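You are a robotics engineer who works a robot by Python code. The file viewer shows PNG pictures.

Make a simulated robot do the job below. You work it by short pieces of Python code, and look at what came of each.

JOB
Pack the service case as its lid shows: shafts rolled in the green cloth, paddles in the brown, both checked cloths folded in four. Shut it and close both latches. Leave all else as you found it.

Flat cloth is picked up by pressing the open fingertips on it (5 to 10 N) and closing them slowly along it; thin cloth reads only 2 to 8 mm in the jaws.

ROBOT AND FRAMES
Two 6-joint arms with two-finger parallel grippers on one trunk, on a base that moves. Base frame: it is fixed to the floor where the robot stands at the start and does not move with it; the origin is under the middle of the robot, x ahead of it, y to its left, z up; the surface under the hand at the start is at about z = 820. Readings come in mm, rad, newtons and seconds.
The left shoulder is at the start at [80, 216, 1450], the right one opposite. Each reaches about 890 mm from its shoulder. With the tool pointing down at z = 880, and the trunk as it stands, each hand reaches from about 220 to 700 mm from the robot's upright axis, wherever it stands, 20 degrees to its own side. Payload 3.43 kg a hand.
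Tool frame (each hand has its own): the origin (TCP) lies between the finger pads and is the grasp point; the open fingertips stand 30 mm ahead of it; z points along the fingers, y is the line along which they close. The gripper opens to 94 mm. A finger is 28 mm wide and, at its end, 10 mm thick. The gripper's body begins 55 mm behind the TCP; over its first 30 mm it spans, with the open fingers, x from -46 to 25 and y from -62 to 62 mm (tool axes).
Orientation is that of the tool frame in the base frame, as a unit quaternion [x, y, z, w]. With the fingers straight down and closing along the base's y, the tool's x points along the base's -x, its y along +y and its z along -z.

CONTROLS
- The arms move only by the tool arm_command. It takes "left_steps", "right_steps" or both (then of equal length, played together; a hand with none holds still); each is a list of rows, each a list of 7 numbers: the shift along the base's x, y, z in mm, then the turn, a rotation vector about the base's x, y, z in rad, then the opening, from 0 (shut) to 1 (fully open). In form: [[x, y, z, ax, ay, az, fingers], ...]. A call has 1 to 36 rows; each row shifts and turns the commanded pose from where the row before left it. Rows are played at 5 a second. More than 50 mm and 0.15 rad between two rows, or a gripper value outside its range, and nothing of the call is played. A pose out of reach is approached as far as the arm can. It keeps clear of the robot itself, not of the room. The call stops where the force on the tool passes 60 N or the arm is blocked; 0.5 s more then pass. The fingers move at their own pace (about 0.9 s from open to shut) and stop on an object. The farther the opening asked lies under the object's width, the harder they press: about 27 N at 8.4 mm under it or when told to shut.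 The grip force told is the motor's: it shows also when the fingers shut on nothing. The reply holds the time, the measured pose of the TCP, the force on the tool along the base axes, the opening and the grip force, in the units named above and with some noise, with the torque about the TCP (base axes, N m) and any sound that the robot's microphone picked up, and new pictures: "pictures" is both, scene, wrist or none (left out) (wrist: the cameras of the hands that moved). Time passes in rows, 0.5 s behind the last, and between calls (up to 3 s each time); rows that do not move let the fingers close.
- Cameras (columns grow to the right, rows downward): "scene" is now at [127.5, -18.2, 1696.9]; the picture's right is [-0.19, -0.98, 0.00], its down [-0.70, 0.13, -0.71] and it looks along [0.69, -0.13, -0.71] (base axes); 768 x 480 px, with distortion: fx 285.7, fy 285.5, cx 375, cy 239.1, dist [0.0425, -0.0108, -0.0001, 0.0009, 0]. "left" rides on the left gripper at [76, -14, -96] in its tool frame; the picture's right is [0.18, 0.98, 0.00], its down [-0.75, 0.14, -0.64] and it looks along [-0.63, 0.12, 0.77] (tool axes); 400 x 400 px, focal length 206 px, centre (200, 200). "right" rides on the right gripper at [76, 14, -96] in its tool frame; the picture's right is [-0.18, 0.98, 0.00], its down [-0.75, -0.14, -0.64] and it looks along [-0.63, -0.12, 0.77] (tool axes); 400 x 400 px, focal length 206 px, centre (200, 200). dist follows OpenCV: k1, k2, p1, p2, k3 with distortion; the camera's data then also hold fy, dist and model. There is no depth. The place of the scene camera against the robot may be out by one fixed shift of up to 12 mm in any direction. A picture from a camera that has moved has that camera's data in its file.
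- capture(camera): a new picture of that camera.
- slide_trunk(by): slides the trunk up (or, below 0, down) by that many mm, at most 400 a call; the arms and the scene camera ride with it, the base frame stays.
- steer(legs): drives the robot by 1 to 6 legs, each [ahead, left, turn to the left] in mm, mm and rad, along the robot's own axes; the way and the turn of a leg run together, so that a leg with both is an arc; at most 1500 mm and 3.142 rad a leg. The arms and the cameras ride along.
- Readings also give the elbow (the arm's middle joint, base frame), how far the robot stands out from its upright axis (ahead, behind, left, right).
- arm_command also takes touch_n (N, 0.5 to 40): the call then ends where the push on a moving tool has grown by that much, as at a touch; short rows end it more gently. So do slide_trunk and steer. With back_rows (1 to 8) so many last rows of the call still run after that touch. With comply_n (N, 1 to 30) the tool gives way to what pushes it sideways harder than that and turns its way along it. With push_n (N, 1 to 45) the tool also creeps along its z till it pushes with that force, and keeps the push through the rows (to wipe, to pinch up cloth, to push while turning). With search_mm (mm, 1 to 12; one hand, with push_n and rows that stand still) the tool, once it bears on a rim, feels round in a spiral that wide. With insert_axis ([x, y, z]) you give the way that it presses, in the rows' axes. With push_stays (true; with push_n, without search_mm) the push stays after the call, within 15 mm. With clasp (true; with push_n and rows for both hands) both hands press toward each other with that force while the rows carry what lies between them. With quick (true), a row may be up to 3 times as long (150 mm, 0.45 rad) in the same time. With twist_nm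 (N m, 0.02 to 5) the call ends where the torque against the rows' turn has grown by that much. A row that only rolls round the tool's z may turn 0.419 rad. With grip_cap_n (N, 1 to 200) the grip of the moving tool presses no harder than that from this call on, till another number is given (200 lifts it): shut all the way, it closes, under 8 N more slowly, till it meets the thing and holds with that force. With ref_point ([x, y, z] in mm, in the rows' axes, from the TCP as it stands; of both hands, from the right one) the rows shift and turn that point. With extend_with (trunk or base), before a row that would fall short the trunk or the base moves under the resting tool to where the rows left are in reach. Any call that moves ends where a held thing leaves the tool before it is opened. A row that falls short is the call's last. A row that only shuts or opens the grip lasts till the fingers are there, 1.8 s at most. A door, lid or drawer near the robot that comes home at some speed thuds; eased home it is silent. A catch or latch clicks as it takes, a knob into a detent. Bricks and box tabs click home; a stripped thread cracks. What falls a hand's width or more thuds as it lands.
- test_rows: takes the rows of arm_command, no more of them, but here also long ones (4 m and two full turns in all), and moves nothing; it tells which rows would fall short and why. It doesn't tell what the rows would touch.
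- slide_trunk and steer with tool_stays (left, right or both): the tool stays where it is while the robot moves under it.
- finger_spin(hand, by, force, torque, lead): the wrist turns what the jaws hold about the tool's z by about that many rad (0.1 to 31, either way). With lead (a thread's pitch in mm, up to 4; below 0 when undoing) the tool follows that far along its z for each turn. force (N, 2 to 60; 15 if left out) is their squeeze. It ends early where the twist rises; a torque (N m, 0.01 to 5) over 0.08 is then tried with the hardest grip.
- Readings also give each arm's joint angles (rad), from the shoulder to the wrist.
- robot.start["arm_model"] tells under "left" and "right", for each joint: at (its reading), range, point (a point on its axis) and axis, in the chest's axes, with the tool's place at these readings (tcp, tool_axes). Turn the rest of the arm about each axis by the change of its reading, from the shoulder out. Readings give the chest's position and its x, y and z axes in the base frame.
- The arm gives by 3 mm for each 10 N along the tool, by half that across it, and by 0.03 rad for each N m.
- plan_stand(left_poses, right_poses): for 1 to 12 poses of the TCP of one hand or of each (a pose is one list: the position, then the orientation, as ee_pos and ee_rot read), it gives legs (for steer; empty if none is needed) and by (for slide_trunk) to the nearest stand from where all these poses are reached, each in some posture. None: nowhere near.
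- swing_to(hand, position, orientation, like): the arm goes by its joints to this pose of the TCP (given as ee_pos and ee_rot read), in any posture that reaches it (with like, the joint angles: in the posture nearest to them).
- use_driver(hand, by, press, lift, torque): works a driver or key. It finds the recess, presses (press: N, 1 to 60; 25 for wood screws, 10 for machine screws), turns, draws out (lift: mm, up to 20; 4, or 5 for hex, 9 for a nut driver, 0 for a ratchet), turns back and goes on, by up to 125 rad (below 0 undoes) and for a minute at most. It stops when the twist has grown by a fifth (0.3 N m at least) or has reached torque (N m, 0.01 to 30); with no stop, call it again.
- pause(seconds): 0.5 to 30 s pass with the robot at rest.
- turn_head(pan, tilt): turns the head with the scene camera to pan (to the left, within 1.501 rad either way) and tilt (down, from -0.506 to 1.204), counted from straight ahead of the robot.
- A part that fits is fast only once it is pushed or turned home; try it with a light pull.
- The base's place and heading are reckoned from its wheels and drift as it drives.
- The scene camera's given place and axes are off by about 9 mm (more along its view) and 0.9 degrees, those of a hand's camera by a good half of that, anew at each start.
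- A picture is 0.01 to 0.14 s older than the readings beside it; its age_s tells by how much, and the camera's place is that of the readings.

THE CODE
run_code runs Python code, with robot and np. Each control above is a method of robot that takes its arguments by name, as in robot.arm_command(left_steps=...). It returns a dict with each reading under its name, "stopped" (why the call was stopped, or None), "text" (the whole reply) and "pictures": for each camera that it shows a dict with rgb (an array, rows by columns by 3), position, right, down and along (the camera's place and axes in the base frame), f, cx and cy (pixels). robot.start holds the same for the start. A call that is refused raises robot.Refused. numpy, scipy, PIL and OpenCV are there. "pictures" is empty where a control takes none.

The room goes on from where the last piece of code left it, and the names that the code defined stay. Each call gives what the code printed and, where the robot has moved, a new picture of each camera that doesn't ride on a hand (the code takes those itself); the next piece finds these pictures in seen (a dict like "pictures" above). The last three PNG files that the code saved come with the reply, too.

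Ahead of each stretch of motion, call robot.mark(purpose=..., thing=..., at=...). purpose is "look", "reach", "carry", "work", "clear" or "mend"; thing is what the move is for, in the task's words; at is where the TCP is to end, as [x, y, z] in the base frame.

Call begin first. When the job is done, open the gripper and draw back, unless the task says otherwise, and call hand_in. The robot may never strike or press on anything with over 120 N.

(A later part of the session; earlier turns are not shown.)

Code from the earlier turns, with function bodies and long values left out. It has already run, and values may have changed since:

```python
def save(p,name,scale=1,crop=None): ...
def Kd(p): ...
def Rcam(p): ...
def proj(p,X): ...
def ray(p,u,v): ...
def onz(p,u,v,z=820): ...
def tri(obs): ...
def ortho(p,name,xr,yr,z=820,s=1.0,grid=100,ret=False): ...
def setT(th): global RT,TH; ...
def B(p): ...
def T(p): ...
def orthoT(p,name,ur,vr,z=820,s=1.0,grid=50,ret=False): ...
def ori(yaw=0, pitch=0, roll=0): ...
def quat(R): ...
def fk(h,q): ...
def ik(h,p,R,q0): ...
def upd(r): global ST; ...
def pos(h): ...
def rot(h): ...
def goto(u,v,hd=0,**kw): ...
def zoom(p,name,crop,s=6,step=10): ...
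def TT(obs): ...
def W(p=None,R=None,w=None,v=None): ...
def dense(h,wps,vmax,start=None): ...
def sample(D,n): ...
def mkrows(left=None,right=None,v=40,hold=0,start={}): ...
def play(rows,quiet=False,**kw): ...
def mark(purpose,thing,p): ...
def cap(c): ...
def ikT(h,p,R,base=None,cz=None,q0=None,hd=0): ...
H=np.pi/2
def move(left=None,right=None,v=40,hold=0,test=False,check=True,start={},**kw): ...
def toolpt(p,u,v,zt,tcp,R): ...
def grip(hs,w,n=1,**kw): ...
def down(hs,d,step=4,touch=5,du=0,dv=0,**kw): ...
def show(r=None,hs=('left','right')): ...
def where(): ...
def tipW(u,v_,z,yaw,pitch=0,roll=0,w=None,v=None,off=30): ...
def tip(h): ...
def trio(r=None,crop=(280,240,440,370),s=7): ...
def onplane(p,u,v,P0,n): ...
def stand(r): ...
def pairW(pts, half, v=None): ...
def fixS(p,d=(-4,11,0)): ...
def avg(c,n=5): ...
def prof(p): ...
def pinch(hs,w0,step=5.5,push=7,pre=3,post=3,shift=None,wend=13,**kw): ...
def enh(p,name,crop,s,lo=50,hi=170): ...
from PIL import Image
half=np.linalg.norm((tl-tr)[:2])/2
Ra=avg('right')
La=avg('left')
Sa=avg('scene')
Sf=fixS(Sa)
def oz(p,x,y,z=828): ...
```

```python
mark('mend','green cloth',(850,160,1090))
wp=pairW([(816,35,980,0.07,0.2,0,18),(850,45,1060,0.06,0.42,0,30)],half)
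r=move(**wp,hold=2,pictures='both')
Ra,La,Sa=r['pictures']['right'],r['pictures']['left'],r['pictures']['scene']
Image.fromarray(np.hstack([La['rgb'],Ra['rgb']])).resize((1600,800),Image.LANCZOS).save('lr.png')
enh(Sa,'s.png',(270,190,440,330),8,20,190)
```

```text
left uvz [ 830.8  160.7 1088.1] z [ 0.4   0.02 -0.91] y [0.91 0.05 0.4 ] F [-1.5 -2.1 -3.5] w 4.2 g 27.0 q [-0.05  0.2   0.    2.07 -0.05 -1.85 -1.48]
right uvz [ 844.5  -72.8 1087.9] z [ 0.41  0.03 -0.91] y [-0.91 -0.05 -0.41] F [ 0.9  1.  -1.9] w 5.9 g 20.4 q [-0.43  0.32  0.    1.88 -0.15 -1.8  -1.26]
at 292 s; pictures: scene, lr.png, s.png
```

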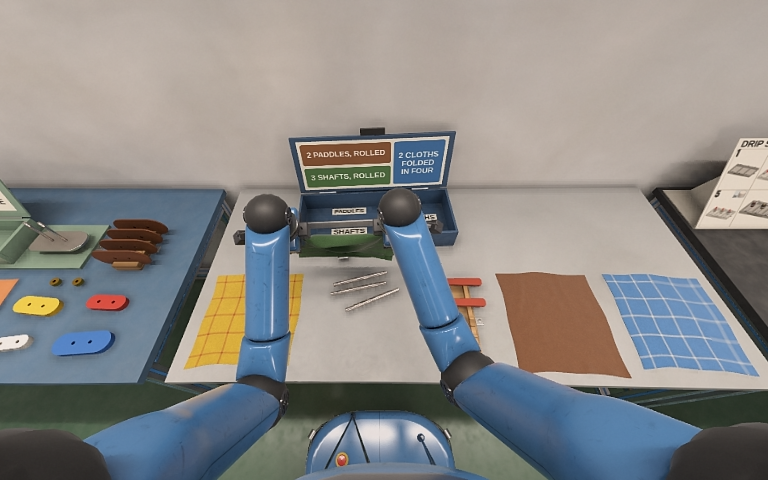

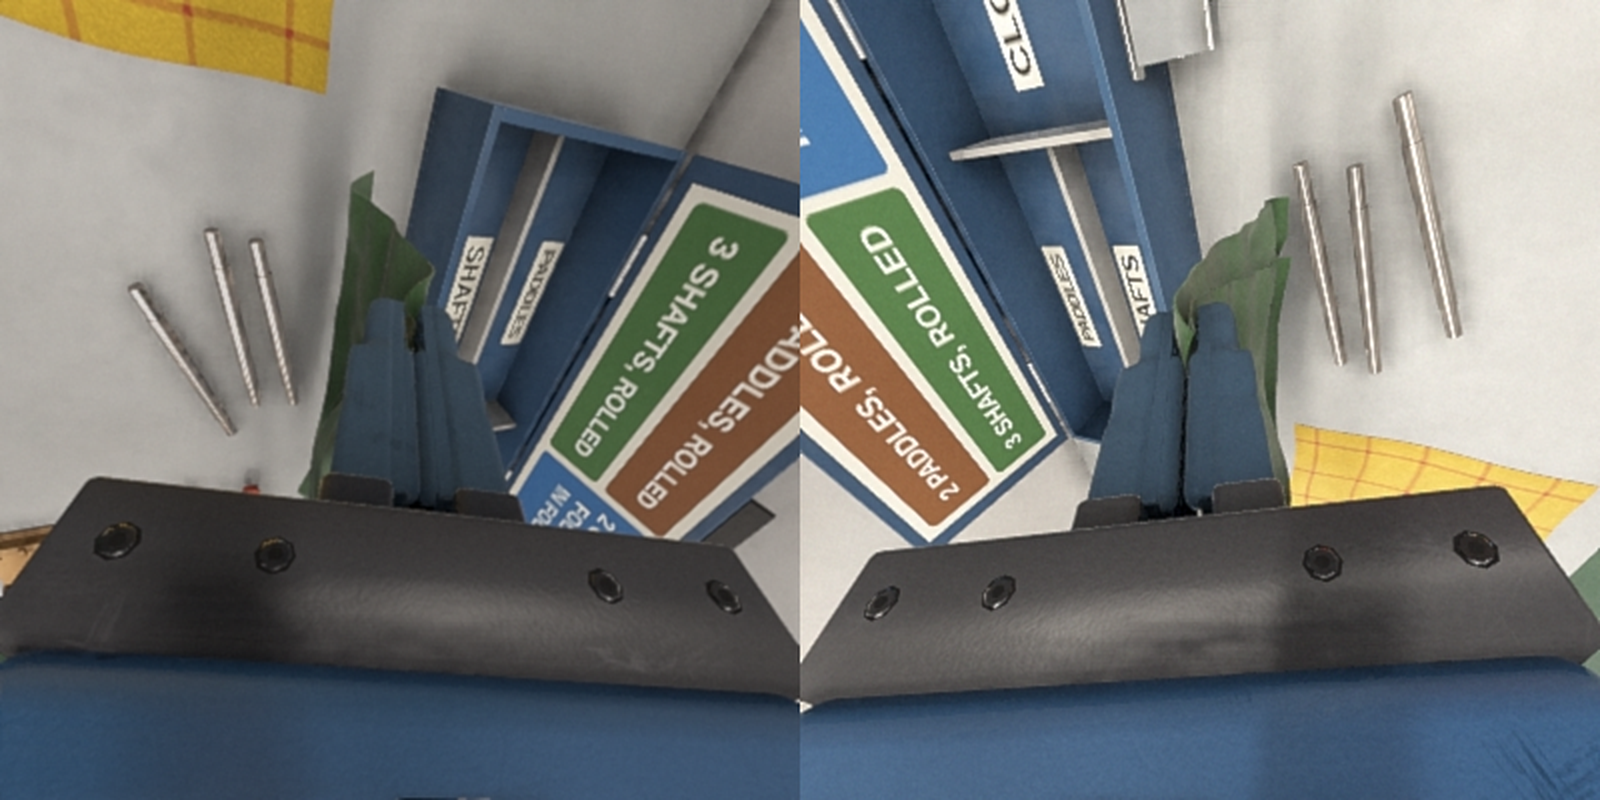

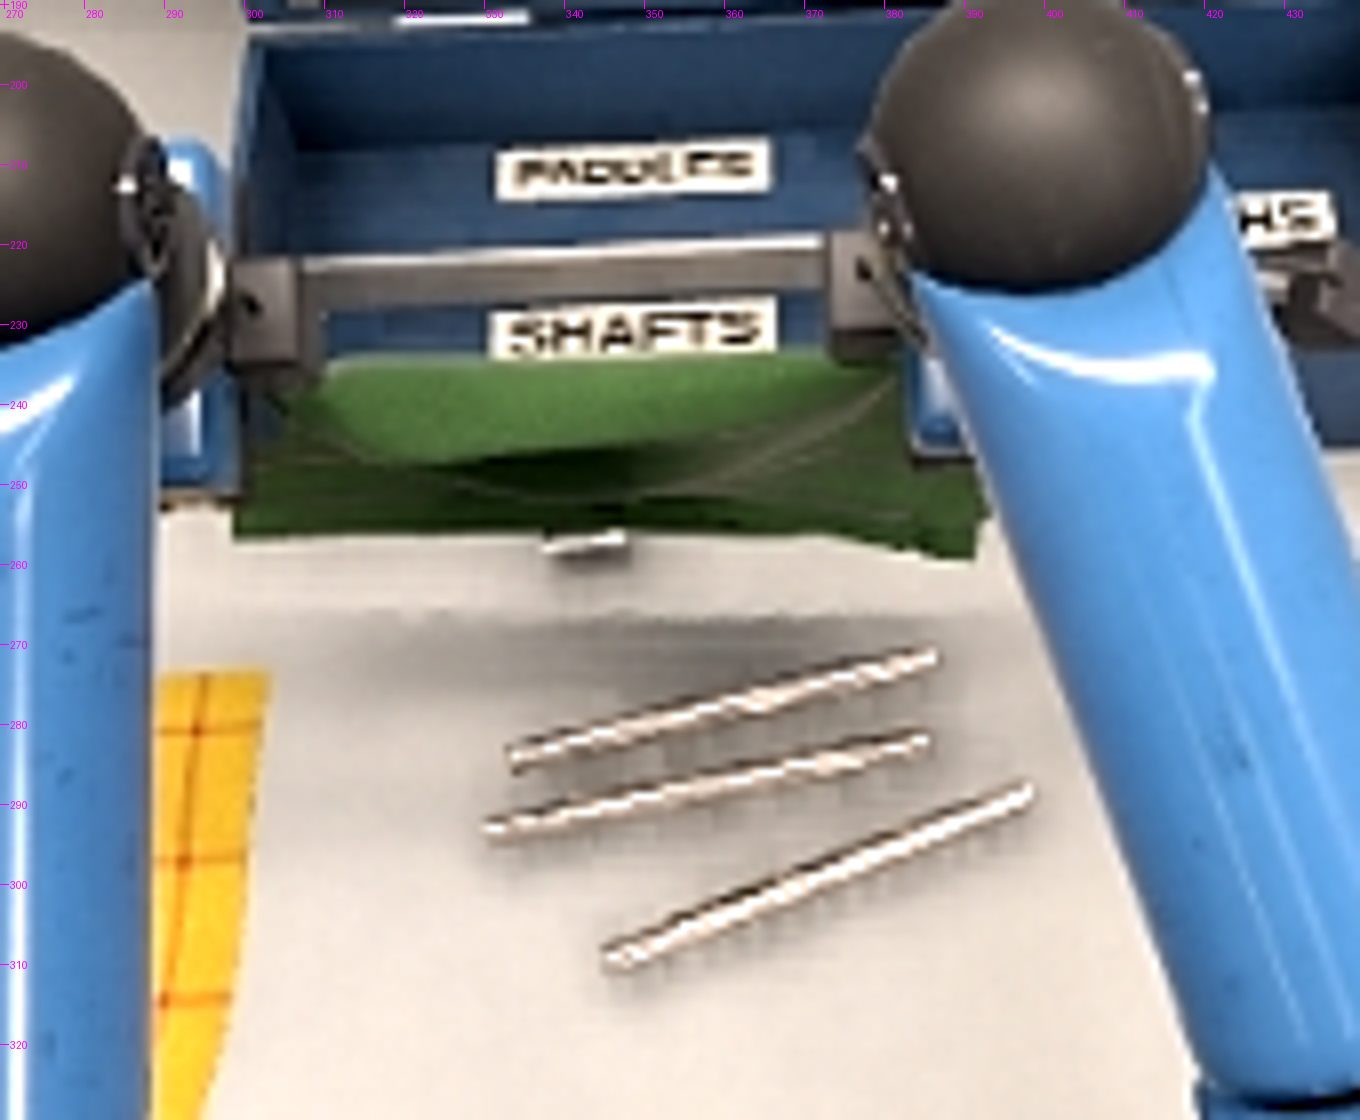

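```python
Ra=avg('right'); La=avg('left'); Sa=avg('scene'); Sf=fixS(Sa)
enh(Ra,'a.png',(160,85,270,260),7,10,150)
enh(La,'b.png',(140,75,250,260),7,10,150)
enh(Sa,'s.png',(290,222,400,268),13,10,120)
print(tip('left'),tip('right'))
print('L',TT([(Sf,298.7,256.3),(La,186,86)]),TT([(Sf,298.7,256.3),(La,176,93)]))
print('R',TT([(Sf,391,259),(Ra,244,99)]),TT([(Sf,391,259),(Ra,244,130)]),TT([(Sf,393,254),(Ra,244,99)]))
```

```text
[ 842.88087393  161.415763   1060.65597899] [ 856.74576079  -71.91103294 1060.53753602]
L (array([861.3, 194.5, 963.2]), array([0.8, 0.8])) (array([848.1, 189.8, 980.3]), array([1.4, 1.4]))
R (array([858.7, -81.2, 944.8]), array([2.6, 2.6])) (array([839.8, -73.8, 988.9]), array([5.8, 5.8])) (array([853.2, -87.9, 976. ]), array([6.3, 6.3]))
at 297 s; pictures: a.png, b.png, s.png
```

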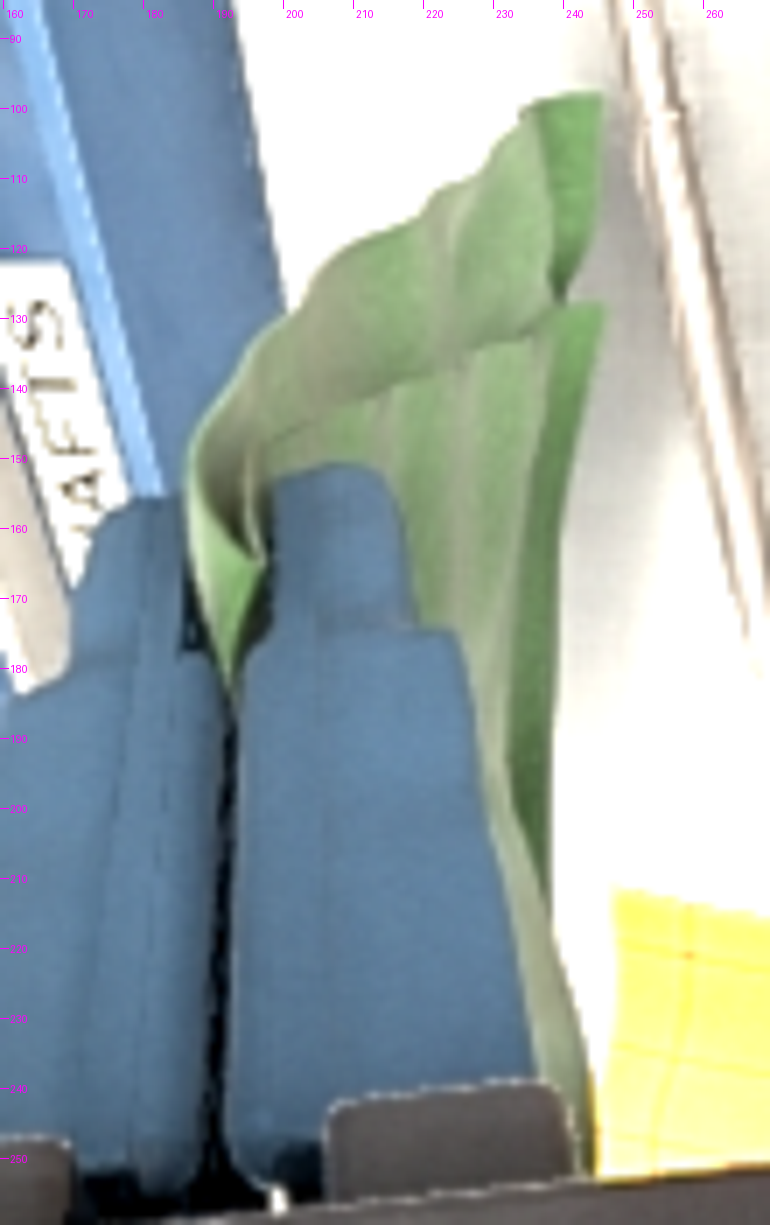

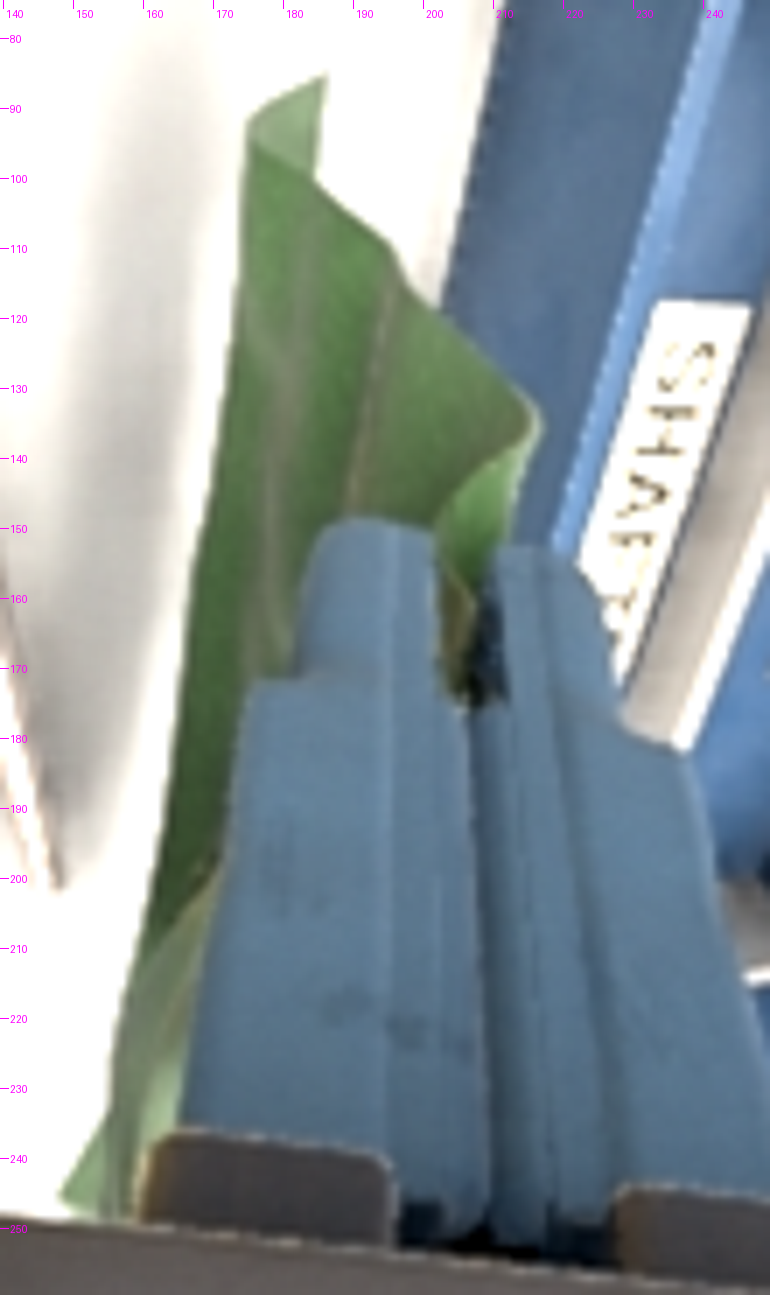

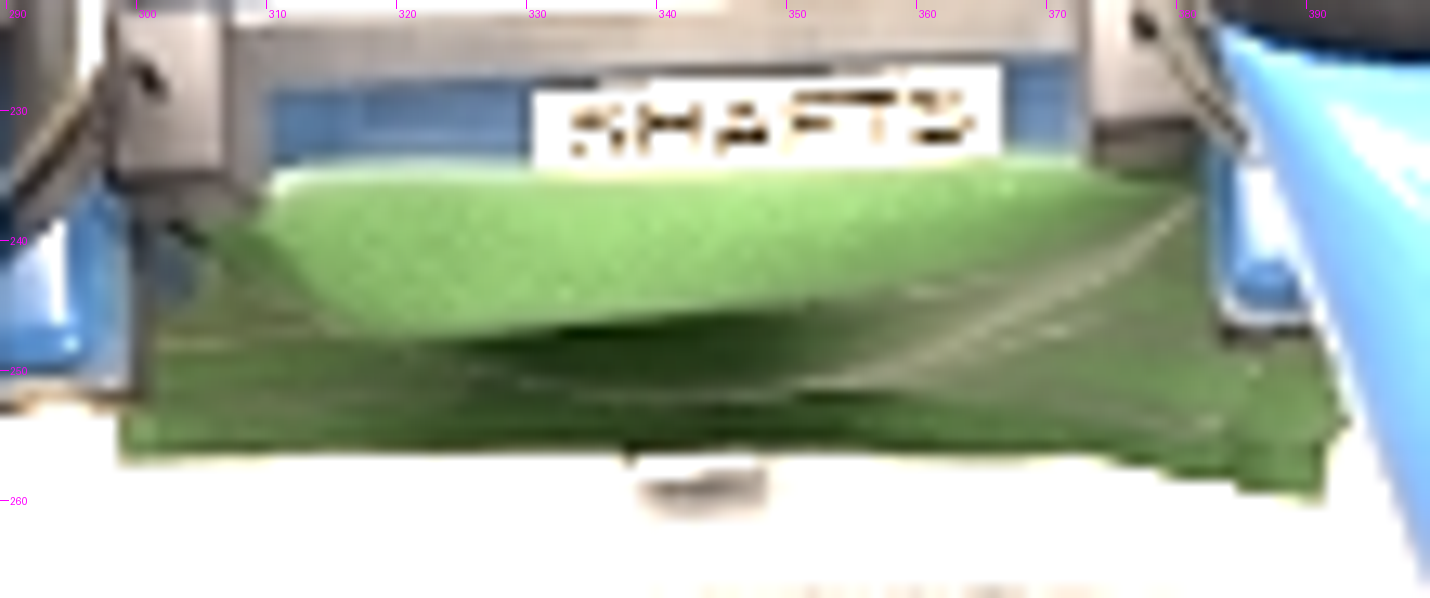

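```python
for s in [(391,260),(385,258.5),(393,254),(375,256.5)]:
    for q in [(245,98),(235,100),(245,128),(238,131)]:
        print(s,q,TT([(Sf,*s),(Ra,*q)]))
for q in [(245,98),(235,100),(245,128),(238,131)]:
    print('L-R',q,TT([(La,148,245),(Ra,*q)]))
def proj(p,X):
    d=B(X)-p['position']; z=d@p['along']; return round(p['cx']+p['f']*(d@p['right'])/z,1),round(p['cy']+p['f']*(d@p['down'])/z,1)
print(proj(Ra,(861,194,963)),proj(Ra,(848,190,980)))
for X in [(845,160,940),(845,160,900),(845,160,880),(845,100,900),(850,0,930),(850,0,900)]: print(X,'S',proj(Sf,X),'L',proj(La,X),'R',proj(Ra,X))
```

```text
(391, 260) (245, 98) (array([858.5, -81.1, 940.1]), array([2.1, 2.1]))
(391, 260) (235, 100) (array([869.1, -79.2, 929.7]), array([2.4, 2.4]))
(391, 260) (245, 128) (array([839.9, -73.8, 983.8]), array([6.2, 6.2]))
(391, 260) (238, 131) (array([843.3, -72.7, 984.3]), array([9.5, 9.5]))
(385, 258.5) (245, 98) (array([869.4, -69. , 920.4]), array([9.9, 9.9]))
(385, 258.5) (235, 100) (array([882.8, -66.2, 905.1]), array([5.1, 5.1]))
(385, 258.5) (245, 128) (array([850.4, -60.8, 964.6]), array([0.2, 0.2]))
(385, 258.5) (238, 131) (array([855. , -59.1, 963.3]), array([3.5, 3.5]))
(393, 254) (245, 98) (array([852.7, -88.3, 976.2]), array([6.9, 6.9]))
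(393, 254) (235, 100) (array([862.4, -86.6, 965.9]), array([3.2, 3.2]))
(393, 254) (245, 128) (array([ 838.2,  -81.2, 1009.2]), array([0.5, 0.5]))
(393, 254) (238, 131) (array([ 841.7,  -79.9, 1008.5]), array([3.4, 3.4]))
(375, 256.5) (245, 98) (array([886.3, -48. , 888.7]), array([23.2, 23.2]))
(375, 256.5) (235, 100) (array([905.1, -43.2, 864. ]), array([17.9, 17.9]))
(375, 256.5) (245, 128) (array([867.9, -37.7, 931.5]), array([11.1, 11.1]))
(375, 256.5) (238, 131) (array([874.8, -34.8, 926.6]), array([6.7, 6.7]))
L-R (245, 98) (array([856.3, -81.9, 937. ]), array([1.4, 1.4]))
L-R (235, 100) (array([861.2, -81.3, 939.1]), array([6.7, 6.7]))
L-R (245, 128) (array([850.6, -57.2, 955.5]), array([2., 2.]))
L-R (238, 131) (array([853.7, -55.2, 958.1]), array([5.8, 5.8]))
(np.float64(238.5), np.float64(259.1)) (np.float64(242.9), np.float64(267.9))
(845, 160, 940) S (np.float64(311.4), np.float64(264.7)) L (np.float64(158.3), np.float64(111.4)) R (np.float64(250.5), np.float64(240.7))
(845, 160, 900) S (np.float64(313.7), np.float64(271.3)) L (np.float64(149.8), np.float64(99.7)) R (np.float64(255.5), np.float64(224.7))
(845, 160, 880) S (np.float64(314.8), np.float64(274.4)) L (np.float64(146.2), np.float64(94.7)) R (np.float64(257.8), np.float64(217.5))
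(845, 100, 900) S (np.float64(332.9), np.float64(271.2)) L (np.float64(145.9), np.float64(144.6)) R (np.float64(256.9), np.float64(202.0))
(850, 0, 930) S (np.float64(364.8), np.float64(264.8)) L (np.float64(148.3), np.float64(210.4)) R (np.float64(251.6), np.float64(161.2))
(850, 0, 900) S (np.float64(365.0), np.float64(269.7)) L (np.float64(144.2), np.float64(198.6)) R (np.float64(256.6), np.float64(150.2))
at 297 s; pictures: none, as the robot has not moved
```

```python
mark('mend','green cloth',(615,142,900))
wp=pairW([(790,33,1005,0.03,0.25,0,30),(722,25,950,0.0,0.1,0,25),(700,25,912,0,0.1,0,16),(622,25,834,0,0.2,0,16)],half)
r=move(**wp,hold=1)
r=grip(['left','right'],40,2,quiet=True)
wp=pairW([(618,25,870,0,0.15,40,20),(640,25,915,0,0.05,40,25)],half-12)
r=move(**wp,pictures='both')
Ra,La,Sa=r['pictures']['right'],r['pictures']['left'],r['pictures']['scene']
Image.fromarray(np.hstack([La['rgb'],Ra['rgb']])).resize((1600,800),Image.LANCZOS).save('lr.png')
enh(Sa,'s.png',(270,260,440,400),8,20,190)
```

```text
left uvz [615.4 142.4 863.6] z [ 0.2   0.01 -0.98] y [ 0.98 -0.    0.2 ] F [-2.  -3.3  0.3] w 4.2 g 26.9 q [-0.17 -0.42  0.    1.98 -0.04 -1.36 -1.4 ]
right uvz [615.7 -92.5 863.4] z [ 0.19 -0.   -0.98] y [-0.98 -0.   -0.19] F [ 0.   0.8 -0.5] w 5.9 g 20.0 q [-0.68 -0.26  0.    1.87 -0.12 -1.46 -0.89]
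left uvz [638.8 129.4 945.7] z [ 0.05  0.   -1.  ] y [1.   0.   0.05] F [-3.9 -5.5 -1.5] w 40.2 g 0.1 q [-0.18 -0.25  0.    2.13 -0.01 -1.83 -1.39]
right uvz [638.9 -80.1 945.7] z [ 0.05 -0.   -1.  ] y [-1.   -0.   -0.05] F [-0.5  0.4 -1.1] w 39.9 g 0.1 q [-0.61 -0.11  0.    2.   -0.03 -1.85 -0.98]
at 303 s; pictures: scene, lr.png, s.png
```

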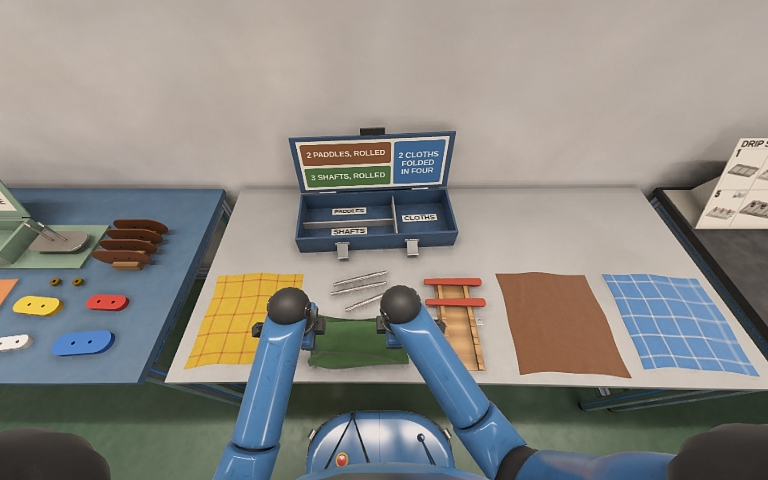

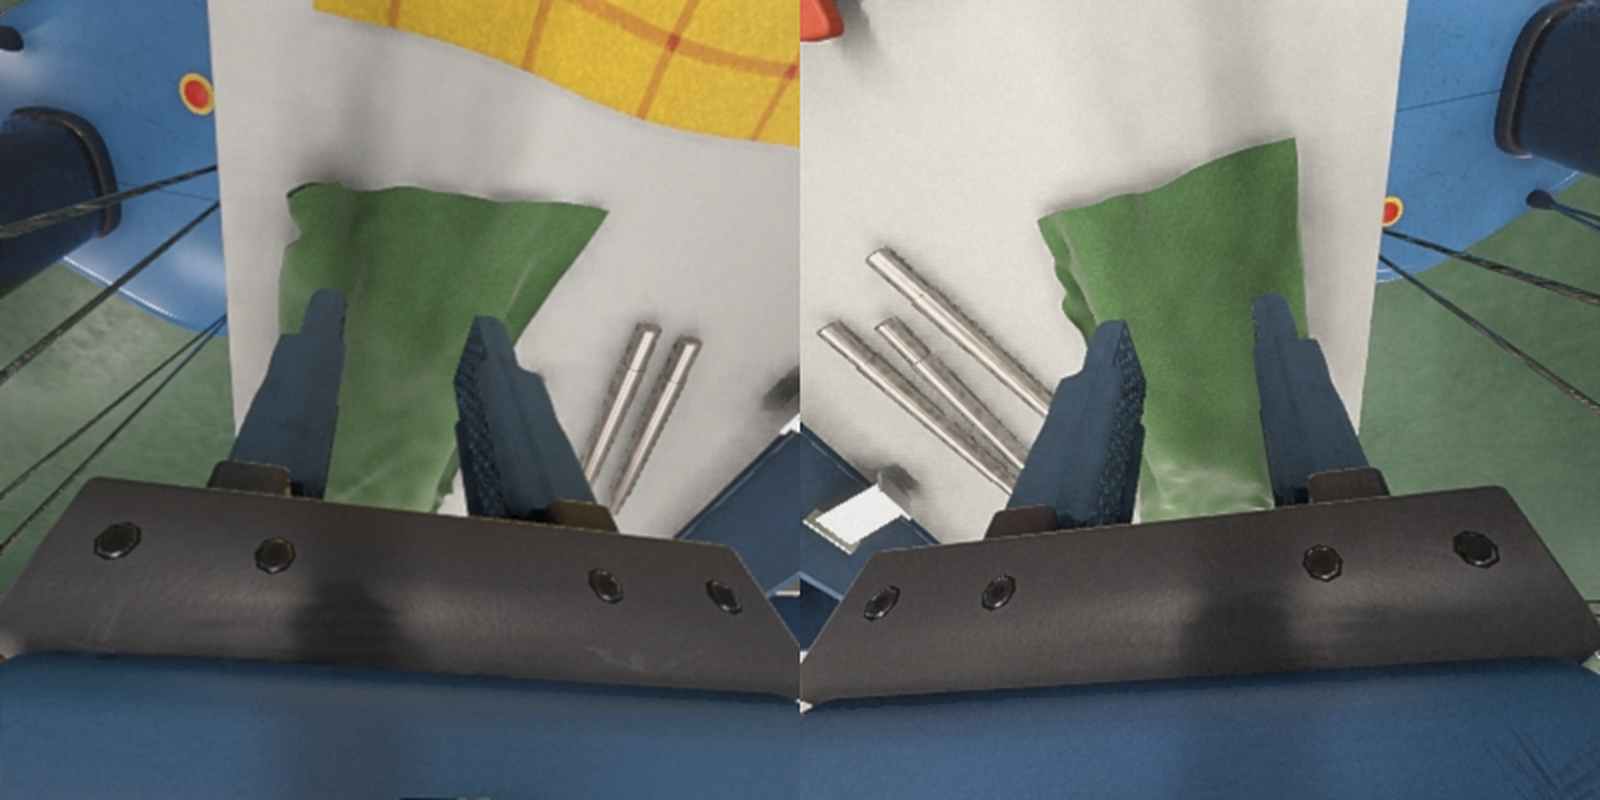

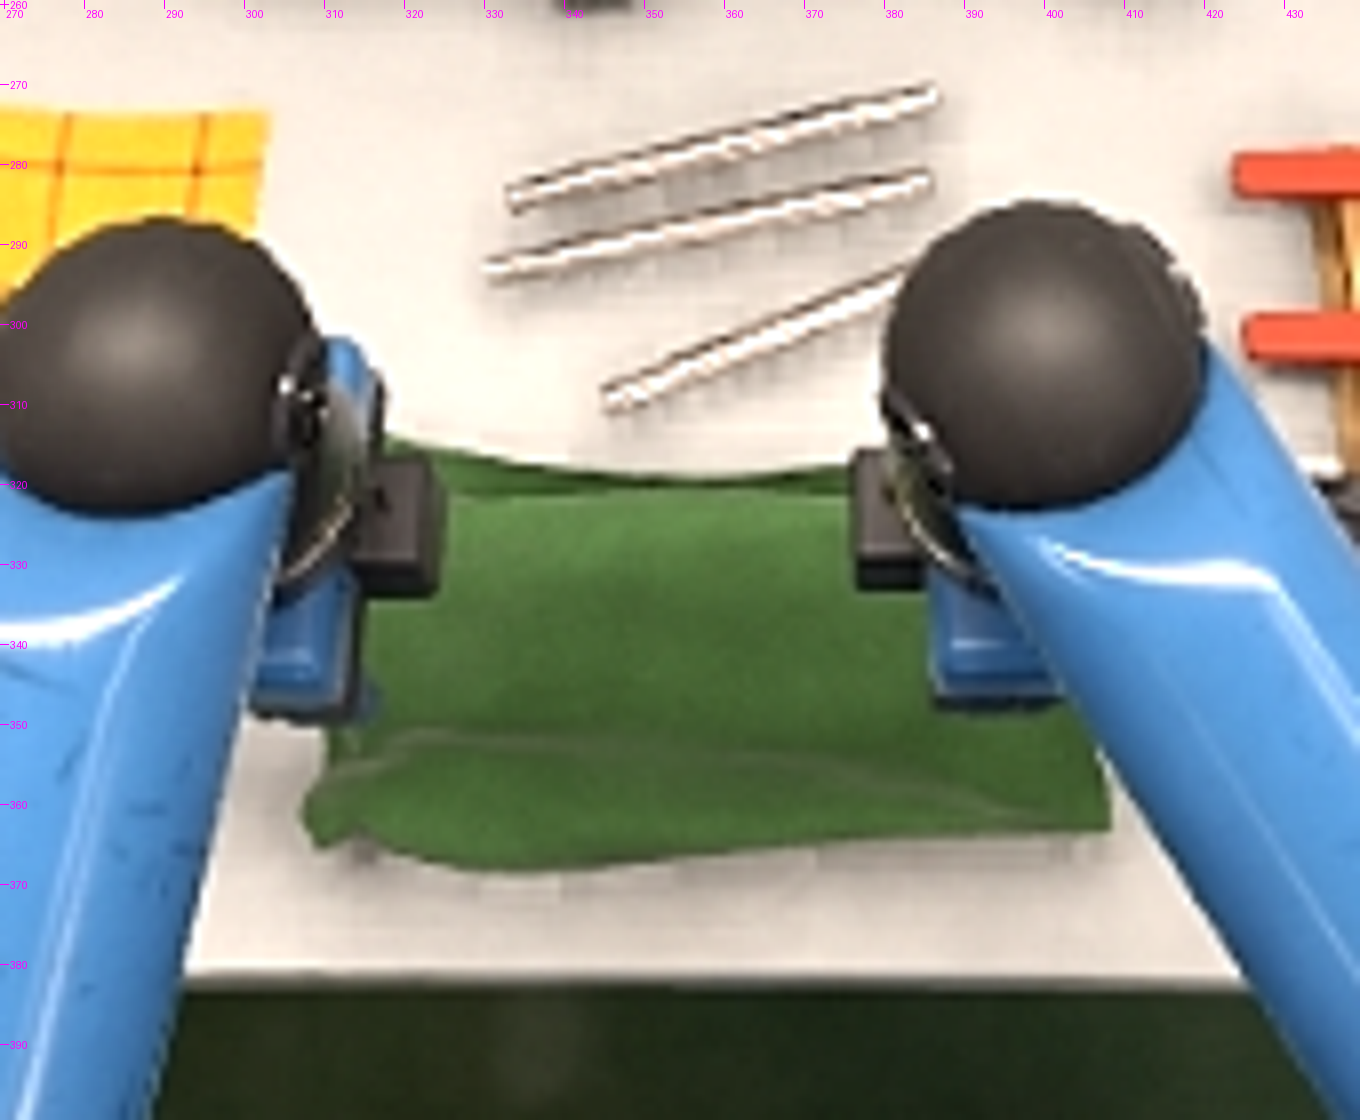

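```python
Ra=avg('right'); La=avg('left'); Sa=avg('scene'); Sf=fixS(Sa)
orthoT(Ra,'a.png',(560,800),(-160,120),z=826,s=4,grid=20)
orthoT(La,'b.png',(560,800),(-60,220),z=826,s=4,grid=20)
enh(Ra,'c.png',(100,85,200,200),10,30,170)
enh(La,'d.png',(205,85,315,270),6,30,170)
orthoT(Sf,'b2.png',(560,800),(-160,220),z=826,s=3,grid=20)
a=Image.open('c.png');b=Image.open('d.png');I=Image.new('RGB',(a.width+b.width,max(a.height,b.height)));I.paste(b,(0,0));I.paste(a,(b.width,0));I.save('c.png')
a=Image.open('b.png');b=Image.open('a.png');I=Image.new('RGB',(a.width+b.width,max(a.height,b.height)));I.paste(a,(0,0));I.paste(b,(a.width,0));I.save('a.png')
```

```text
Traceback (most recent call last):
  File "code3", line 12, in orthoT
    return ortho(q,name,ur,vr,z,s,grid,ret)
  File "code2", line 31, in ortho
    uv=proj(p,np.stack([XX.ravel(),YY.ravel(),np.full(XX.size,z)],1)).reshape(XX.shape+(2,)).astype(np.float32)
       ~~~~^^^^^^^^^^^^^^^^^^^^^^^^^^^^^^^^^^^^^^^^^^^^^^^^^^^^^^^^^^
  File "code81", line 7, in proj
    d=B(X)-p['position']; z=d@p['along']; return round(p['cx']+p['f']*(d@p['right'])/z,1),round(p['cy']+p['f']*(d@p['down'])/z,1)
      ~^^^
  File "code3", line 7, in B
    def B(p): return RT@np.array(p,float)     # table->base
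                     ~~^~~~~~~~~~~~~~~~~~
ValueError: matmul: Input operand 1 has a mismatch in its core dimension 0, with gufunc signature (n?,k),(k,m?)->(n?,m?) (size 1075200 is different from 3)
at 303 s; pictures: none, as the robot has not moved
```

```python
def proj(p,X):
    X=np.atleast_2d(np.array(X,float)); d=X-np.array(p['position']); z=d@np.array(p['along'])
    z=np.where(z<1,1,z)
    x=d@np.array(p['right'])/z; y=d@np.array(p['down'])/z
    D=p.get('dist')
    if D is not None and np.any(D):
        k1,k2,p1,p2,k3=list(D)[:5]; r2=x*x+y*y; k=1+k1*r2+k2*r2**2+k3*r2**3
        x,y=x*k+2*p1*x*y+p2*(r2+2*x*x), y*k+p1*(r2+2*y*y)+2*p2*x*y
    return np.stack([p['cx']+p['f']*x,p['cy']+p.get('fy',p['f'])*y],1)
def pj(p,X): return proj(p,B(X))[0].round(1)
print([k for k in Sa if k!='rgb'], pj(Sf,oz(Sf,100,400)))
def side(names,out):
    ims=[Image.open(n) for n in names]; I=Image.new('RGB',(sum(i.width for i in ims),max(i.height for i in ims))); x=0
    for i in ims: I.paste(i,(x,0)); x+=i.width
    I.save(out)
orthoT(Ra,'/tmp/a.png',(560,800),(-160,60),z=826,s=3.5,grid=20)
orthoT(La,'/tmp/b.png',(560,800),(0,220),z=826,s=3.5,grid=20)
enh(Ra,'/tmp/c.png',(100,85,200,200),8,30,170)
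enh(La,'/tmp/d.png',(205,85,315,270),6,30,170)
orthoT(Sf,'s.png',(560,800),(-160,220),z=826,s=3,grid=20)
side(['/tmp/b.png','/tmp/a.png'],'a.png'); side(['/tmp/d.png','/tmp/c.png'],'c.png')
```

```text
['position', 'right', 'down', 'along', 'f', 'cx', 'cy', 'fy', 'dist', 'model', 'age_s'] [100.1 400. ]
at 303 s; pictures: s.png, a.png, c.png
```

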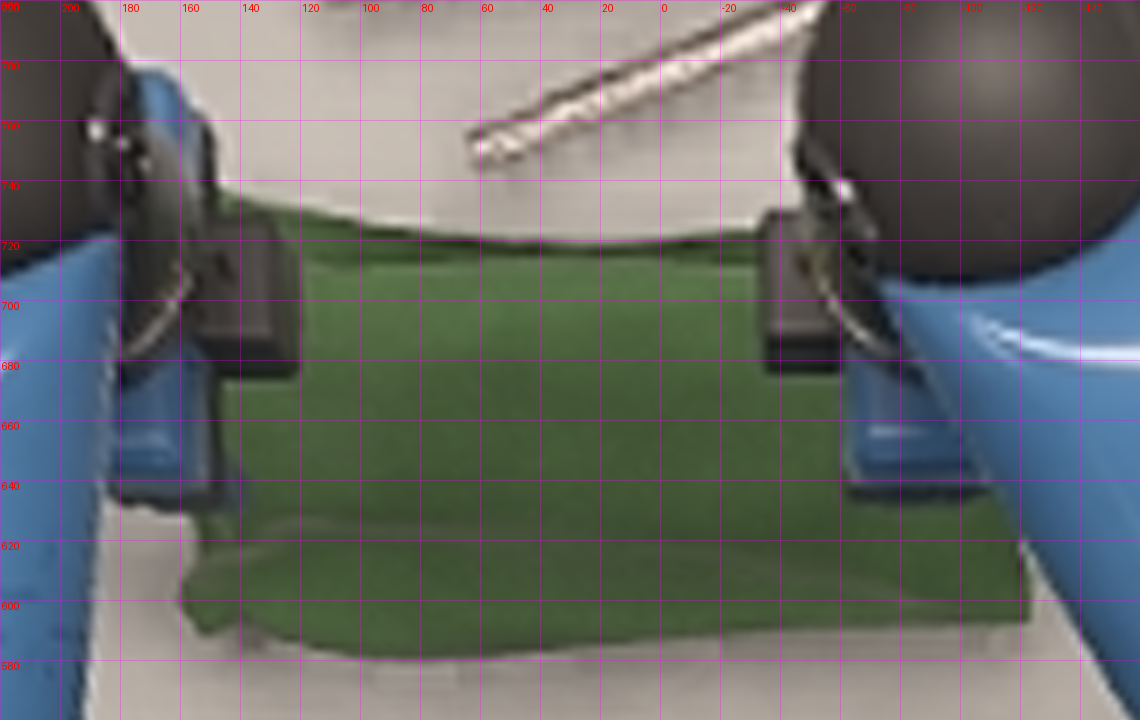

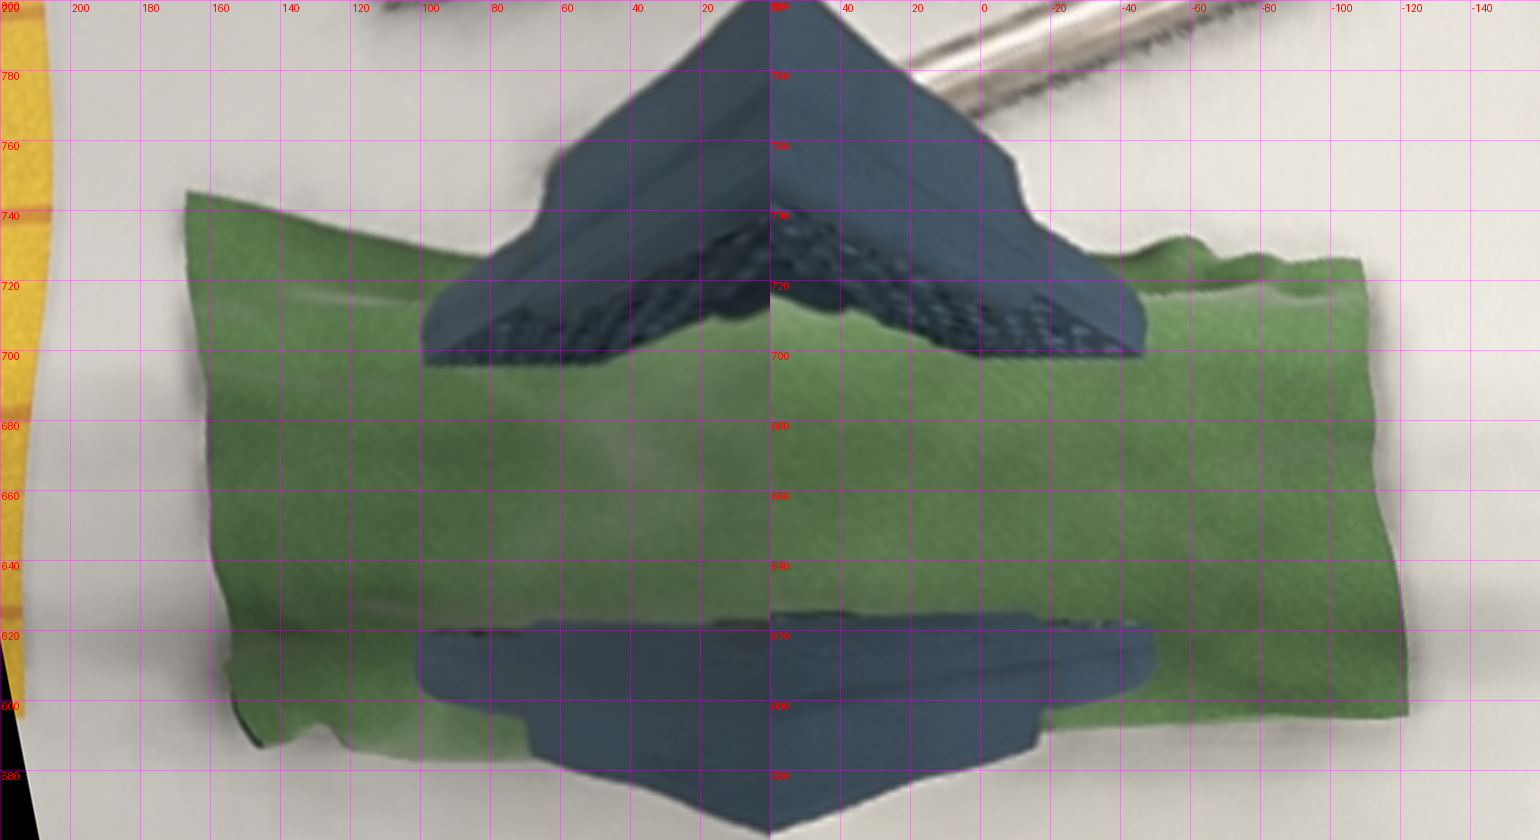

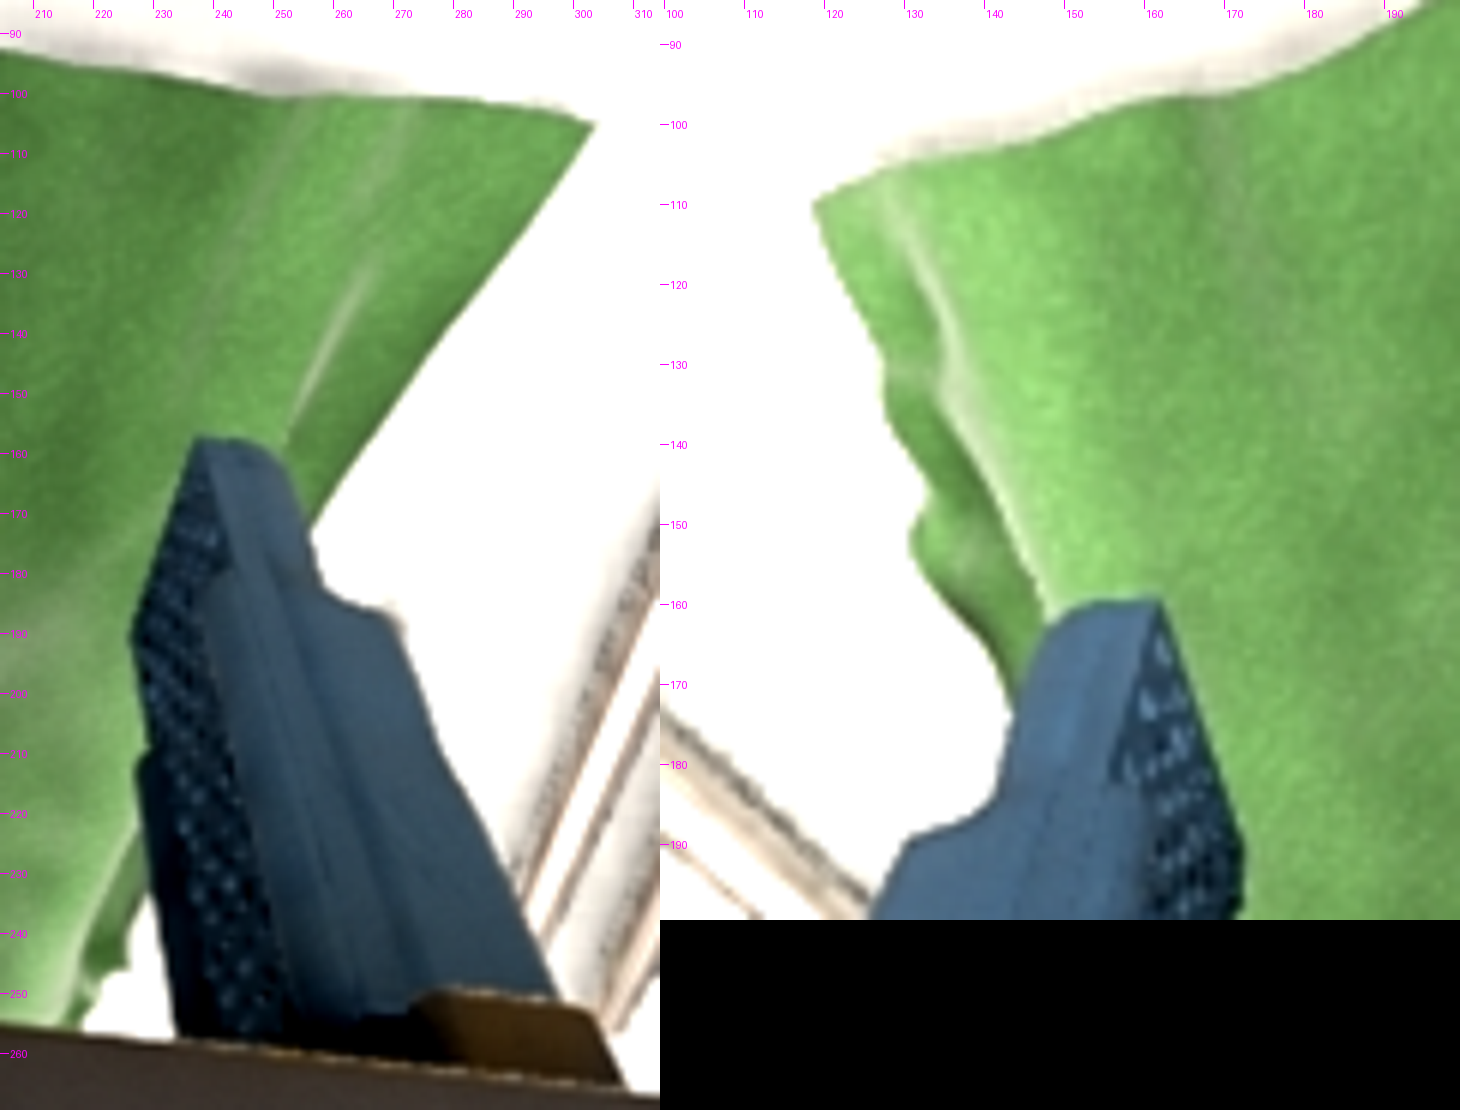

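```python
mark('reach','green cloth',(720,114,853))
r=move(left=[W((700,117,905),ori(-H),30,25),W((720,114,872),ori(-H),30,14),W((720,114,856),ori(-H),30,8)],
       right=[W((697,-60,905),ori(H),30,25),W((716,-56,872),ori(H),30,14),W((716,-56,856),ori(H),30,8)],hold=1,quiet=True)
r=pinch(['left','right'],30,shift=(-15,0),pictures='wrist')
Ra,La=r['pictures']['right'],r['pictures']['left']
Image.fromarray(np.hstack([La['rgb'],Ra['rgb']])).resize((1600,800),Image.LANCZOS).save('lr.png')
```

```text
left uvz [705.5 113.9 851.4] z [ 0. -0. -1.] y [ 1. -0.  0.] F [ 2.1 -3.2  4.6] w 2.4 g 5.8 q [-0.18 -0.05  0.    1.64  0.   -1.59 -1.39]
right uvz [701.9 -54.6 851.6] z [ 0.01  0.01 -1.  ] y [-1.    0.   -0.01] F [2.1 1.7 7.7] w 2.1 g 27.3 q [-0.55  0.09  0.    1.49  0.   -1.57 -1.02]
at 313 s; pictures: scene, lr.png
```

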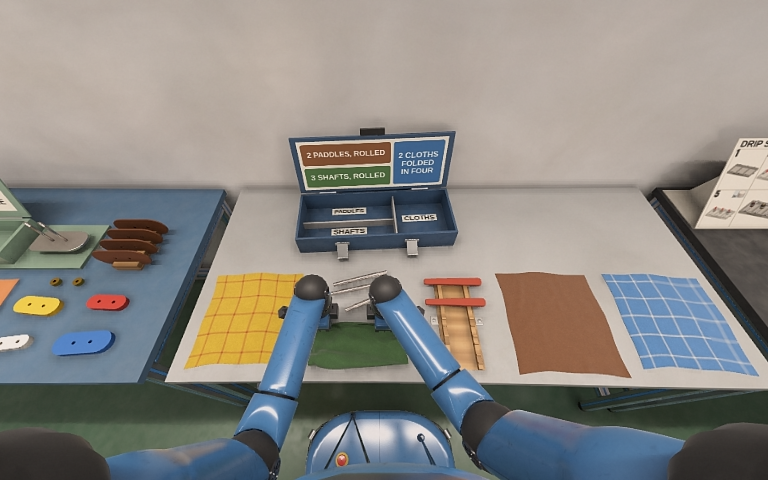

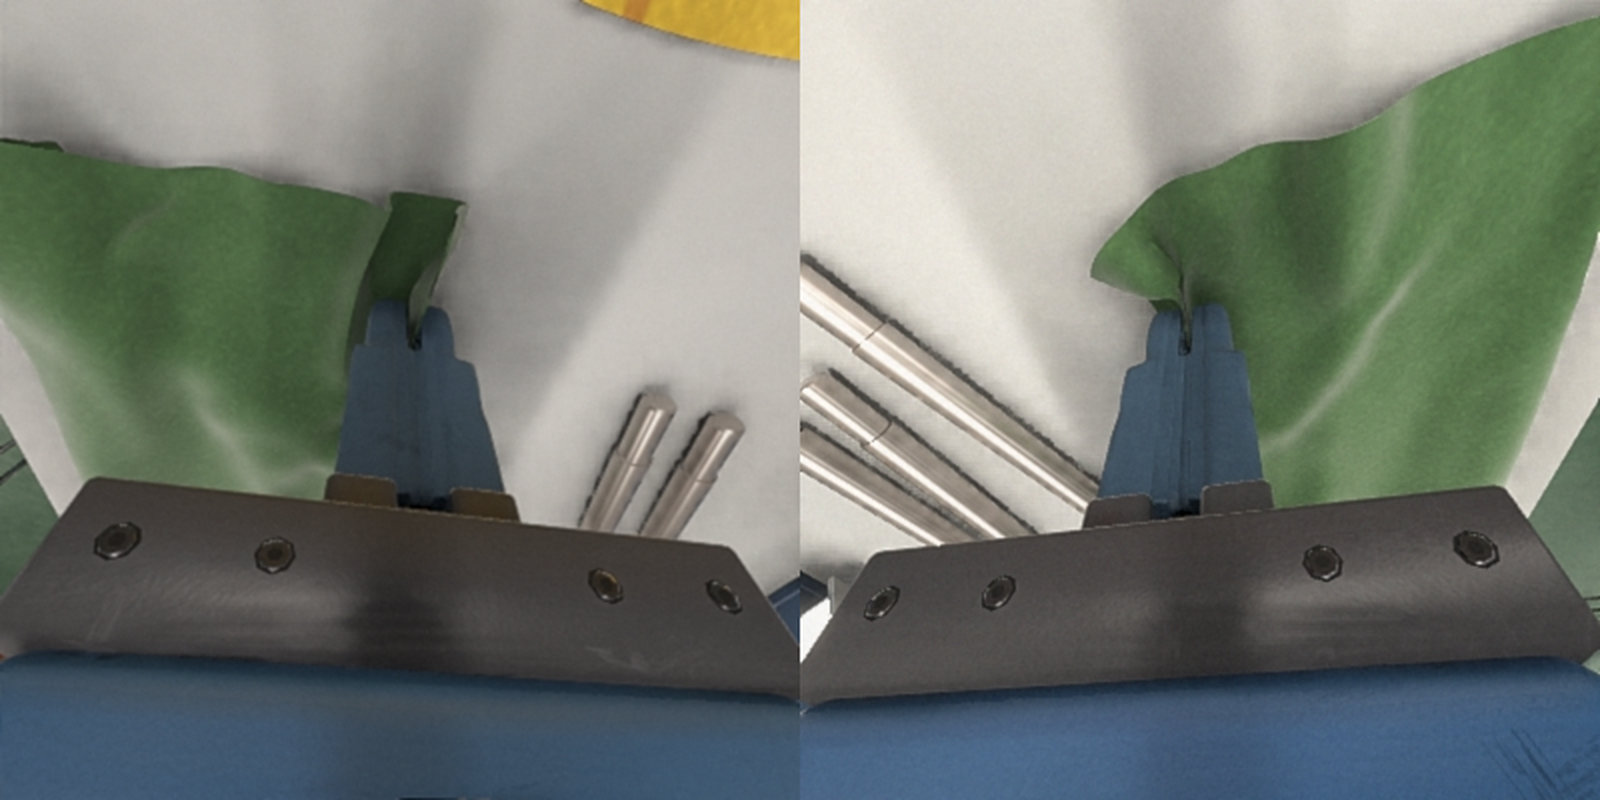

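```python
print([ (j['range']) for j in robot.start['arm_model']['left']['joints']] if 'joints' in robot.start['arm_model']['left'] else robot.start['arm_model']['left'])
def chk(h,w,base,cz):
    o=ikT(h,w['p'],w['R'],base,cz); return o
def pairchk(pts,half,base,czs):
    wp=pairW(pts,half)
    for cz in czs:
        out=[]
        for i in range(len(pts)):
            s=''
            for h in('left','right'):
                o=chk(h,wp[h][i],base,cz); s+=' %s'%(np.round(o[1:],1) if not np.isscalar(o[1]) or len(o)>2 else round(o[1],1),)
            out.append(s)
        print(cz,'|'.join(out))
print(chk('left',W((1118,152,858),ori(-H)),(410,45),1300))
```

```text
{'at': [0.15254, 0.50841, 0.0, 1.39766, 0.00105, -1.90485, -0.15167], 'range': [[-1.8675, 1.8675], [-1.15192, 2.16421], [0.0, 0.0], [0.03491, 2.56563], [-2.86234, 2.86234], [-2.00713, 2.00713], [-3.00197, 3.00197]], 'point': [[79.5, 215.6, 102.1], [79.6, 215.6, 0.2], [131.9, 223.6, -94.7], [286.0, 247.3, -298.3], [392.9, 263.7, -299.8], [594.4, 294.7, -228.7], [594.5, 294.6, -298.7]], 'axis': [[-0.0003, 0.0, 1.0], [0.1519, -0.9884, 0.0], [0.0, 0.0, 0.0], [0.1519, -0.9884, 0.0], [-0.9333, -0.1434, -0.3293], [0.1515, -0.9885, 0.0011], [-0.0015, 0.0008, 1.0]], 'slides': [False, False, False, False, False, False, False], 'tcp': [594.7, 294.5, -433.7], 'tool_axes': [[-1.0, -0.0004, -0.0015], [-0.0004, 1.0, -0.0008], [0.0015, -0.0008, -1.0]]}
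(array([-1.70994511e-01,  1.01685288e+00,  0.00000000e+00,  4.22900702e-01,
        5.28744793e-05, -1.43989429e+00, -1.39973938e+00]), np.float64(1.4920294923318807e-13))
at 313 s; pictures: none, as the robot has not moved
```

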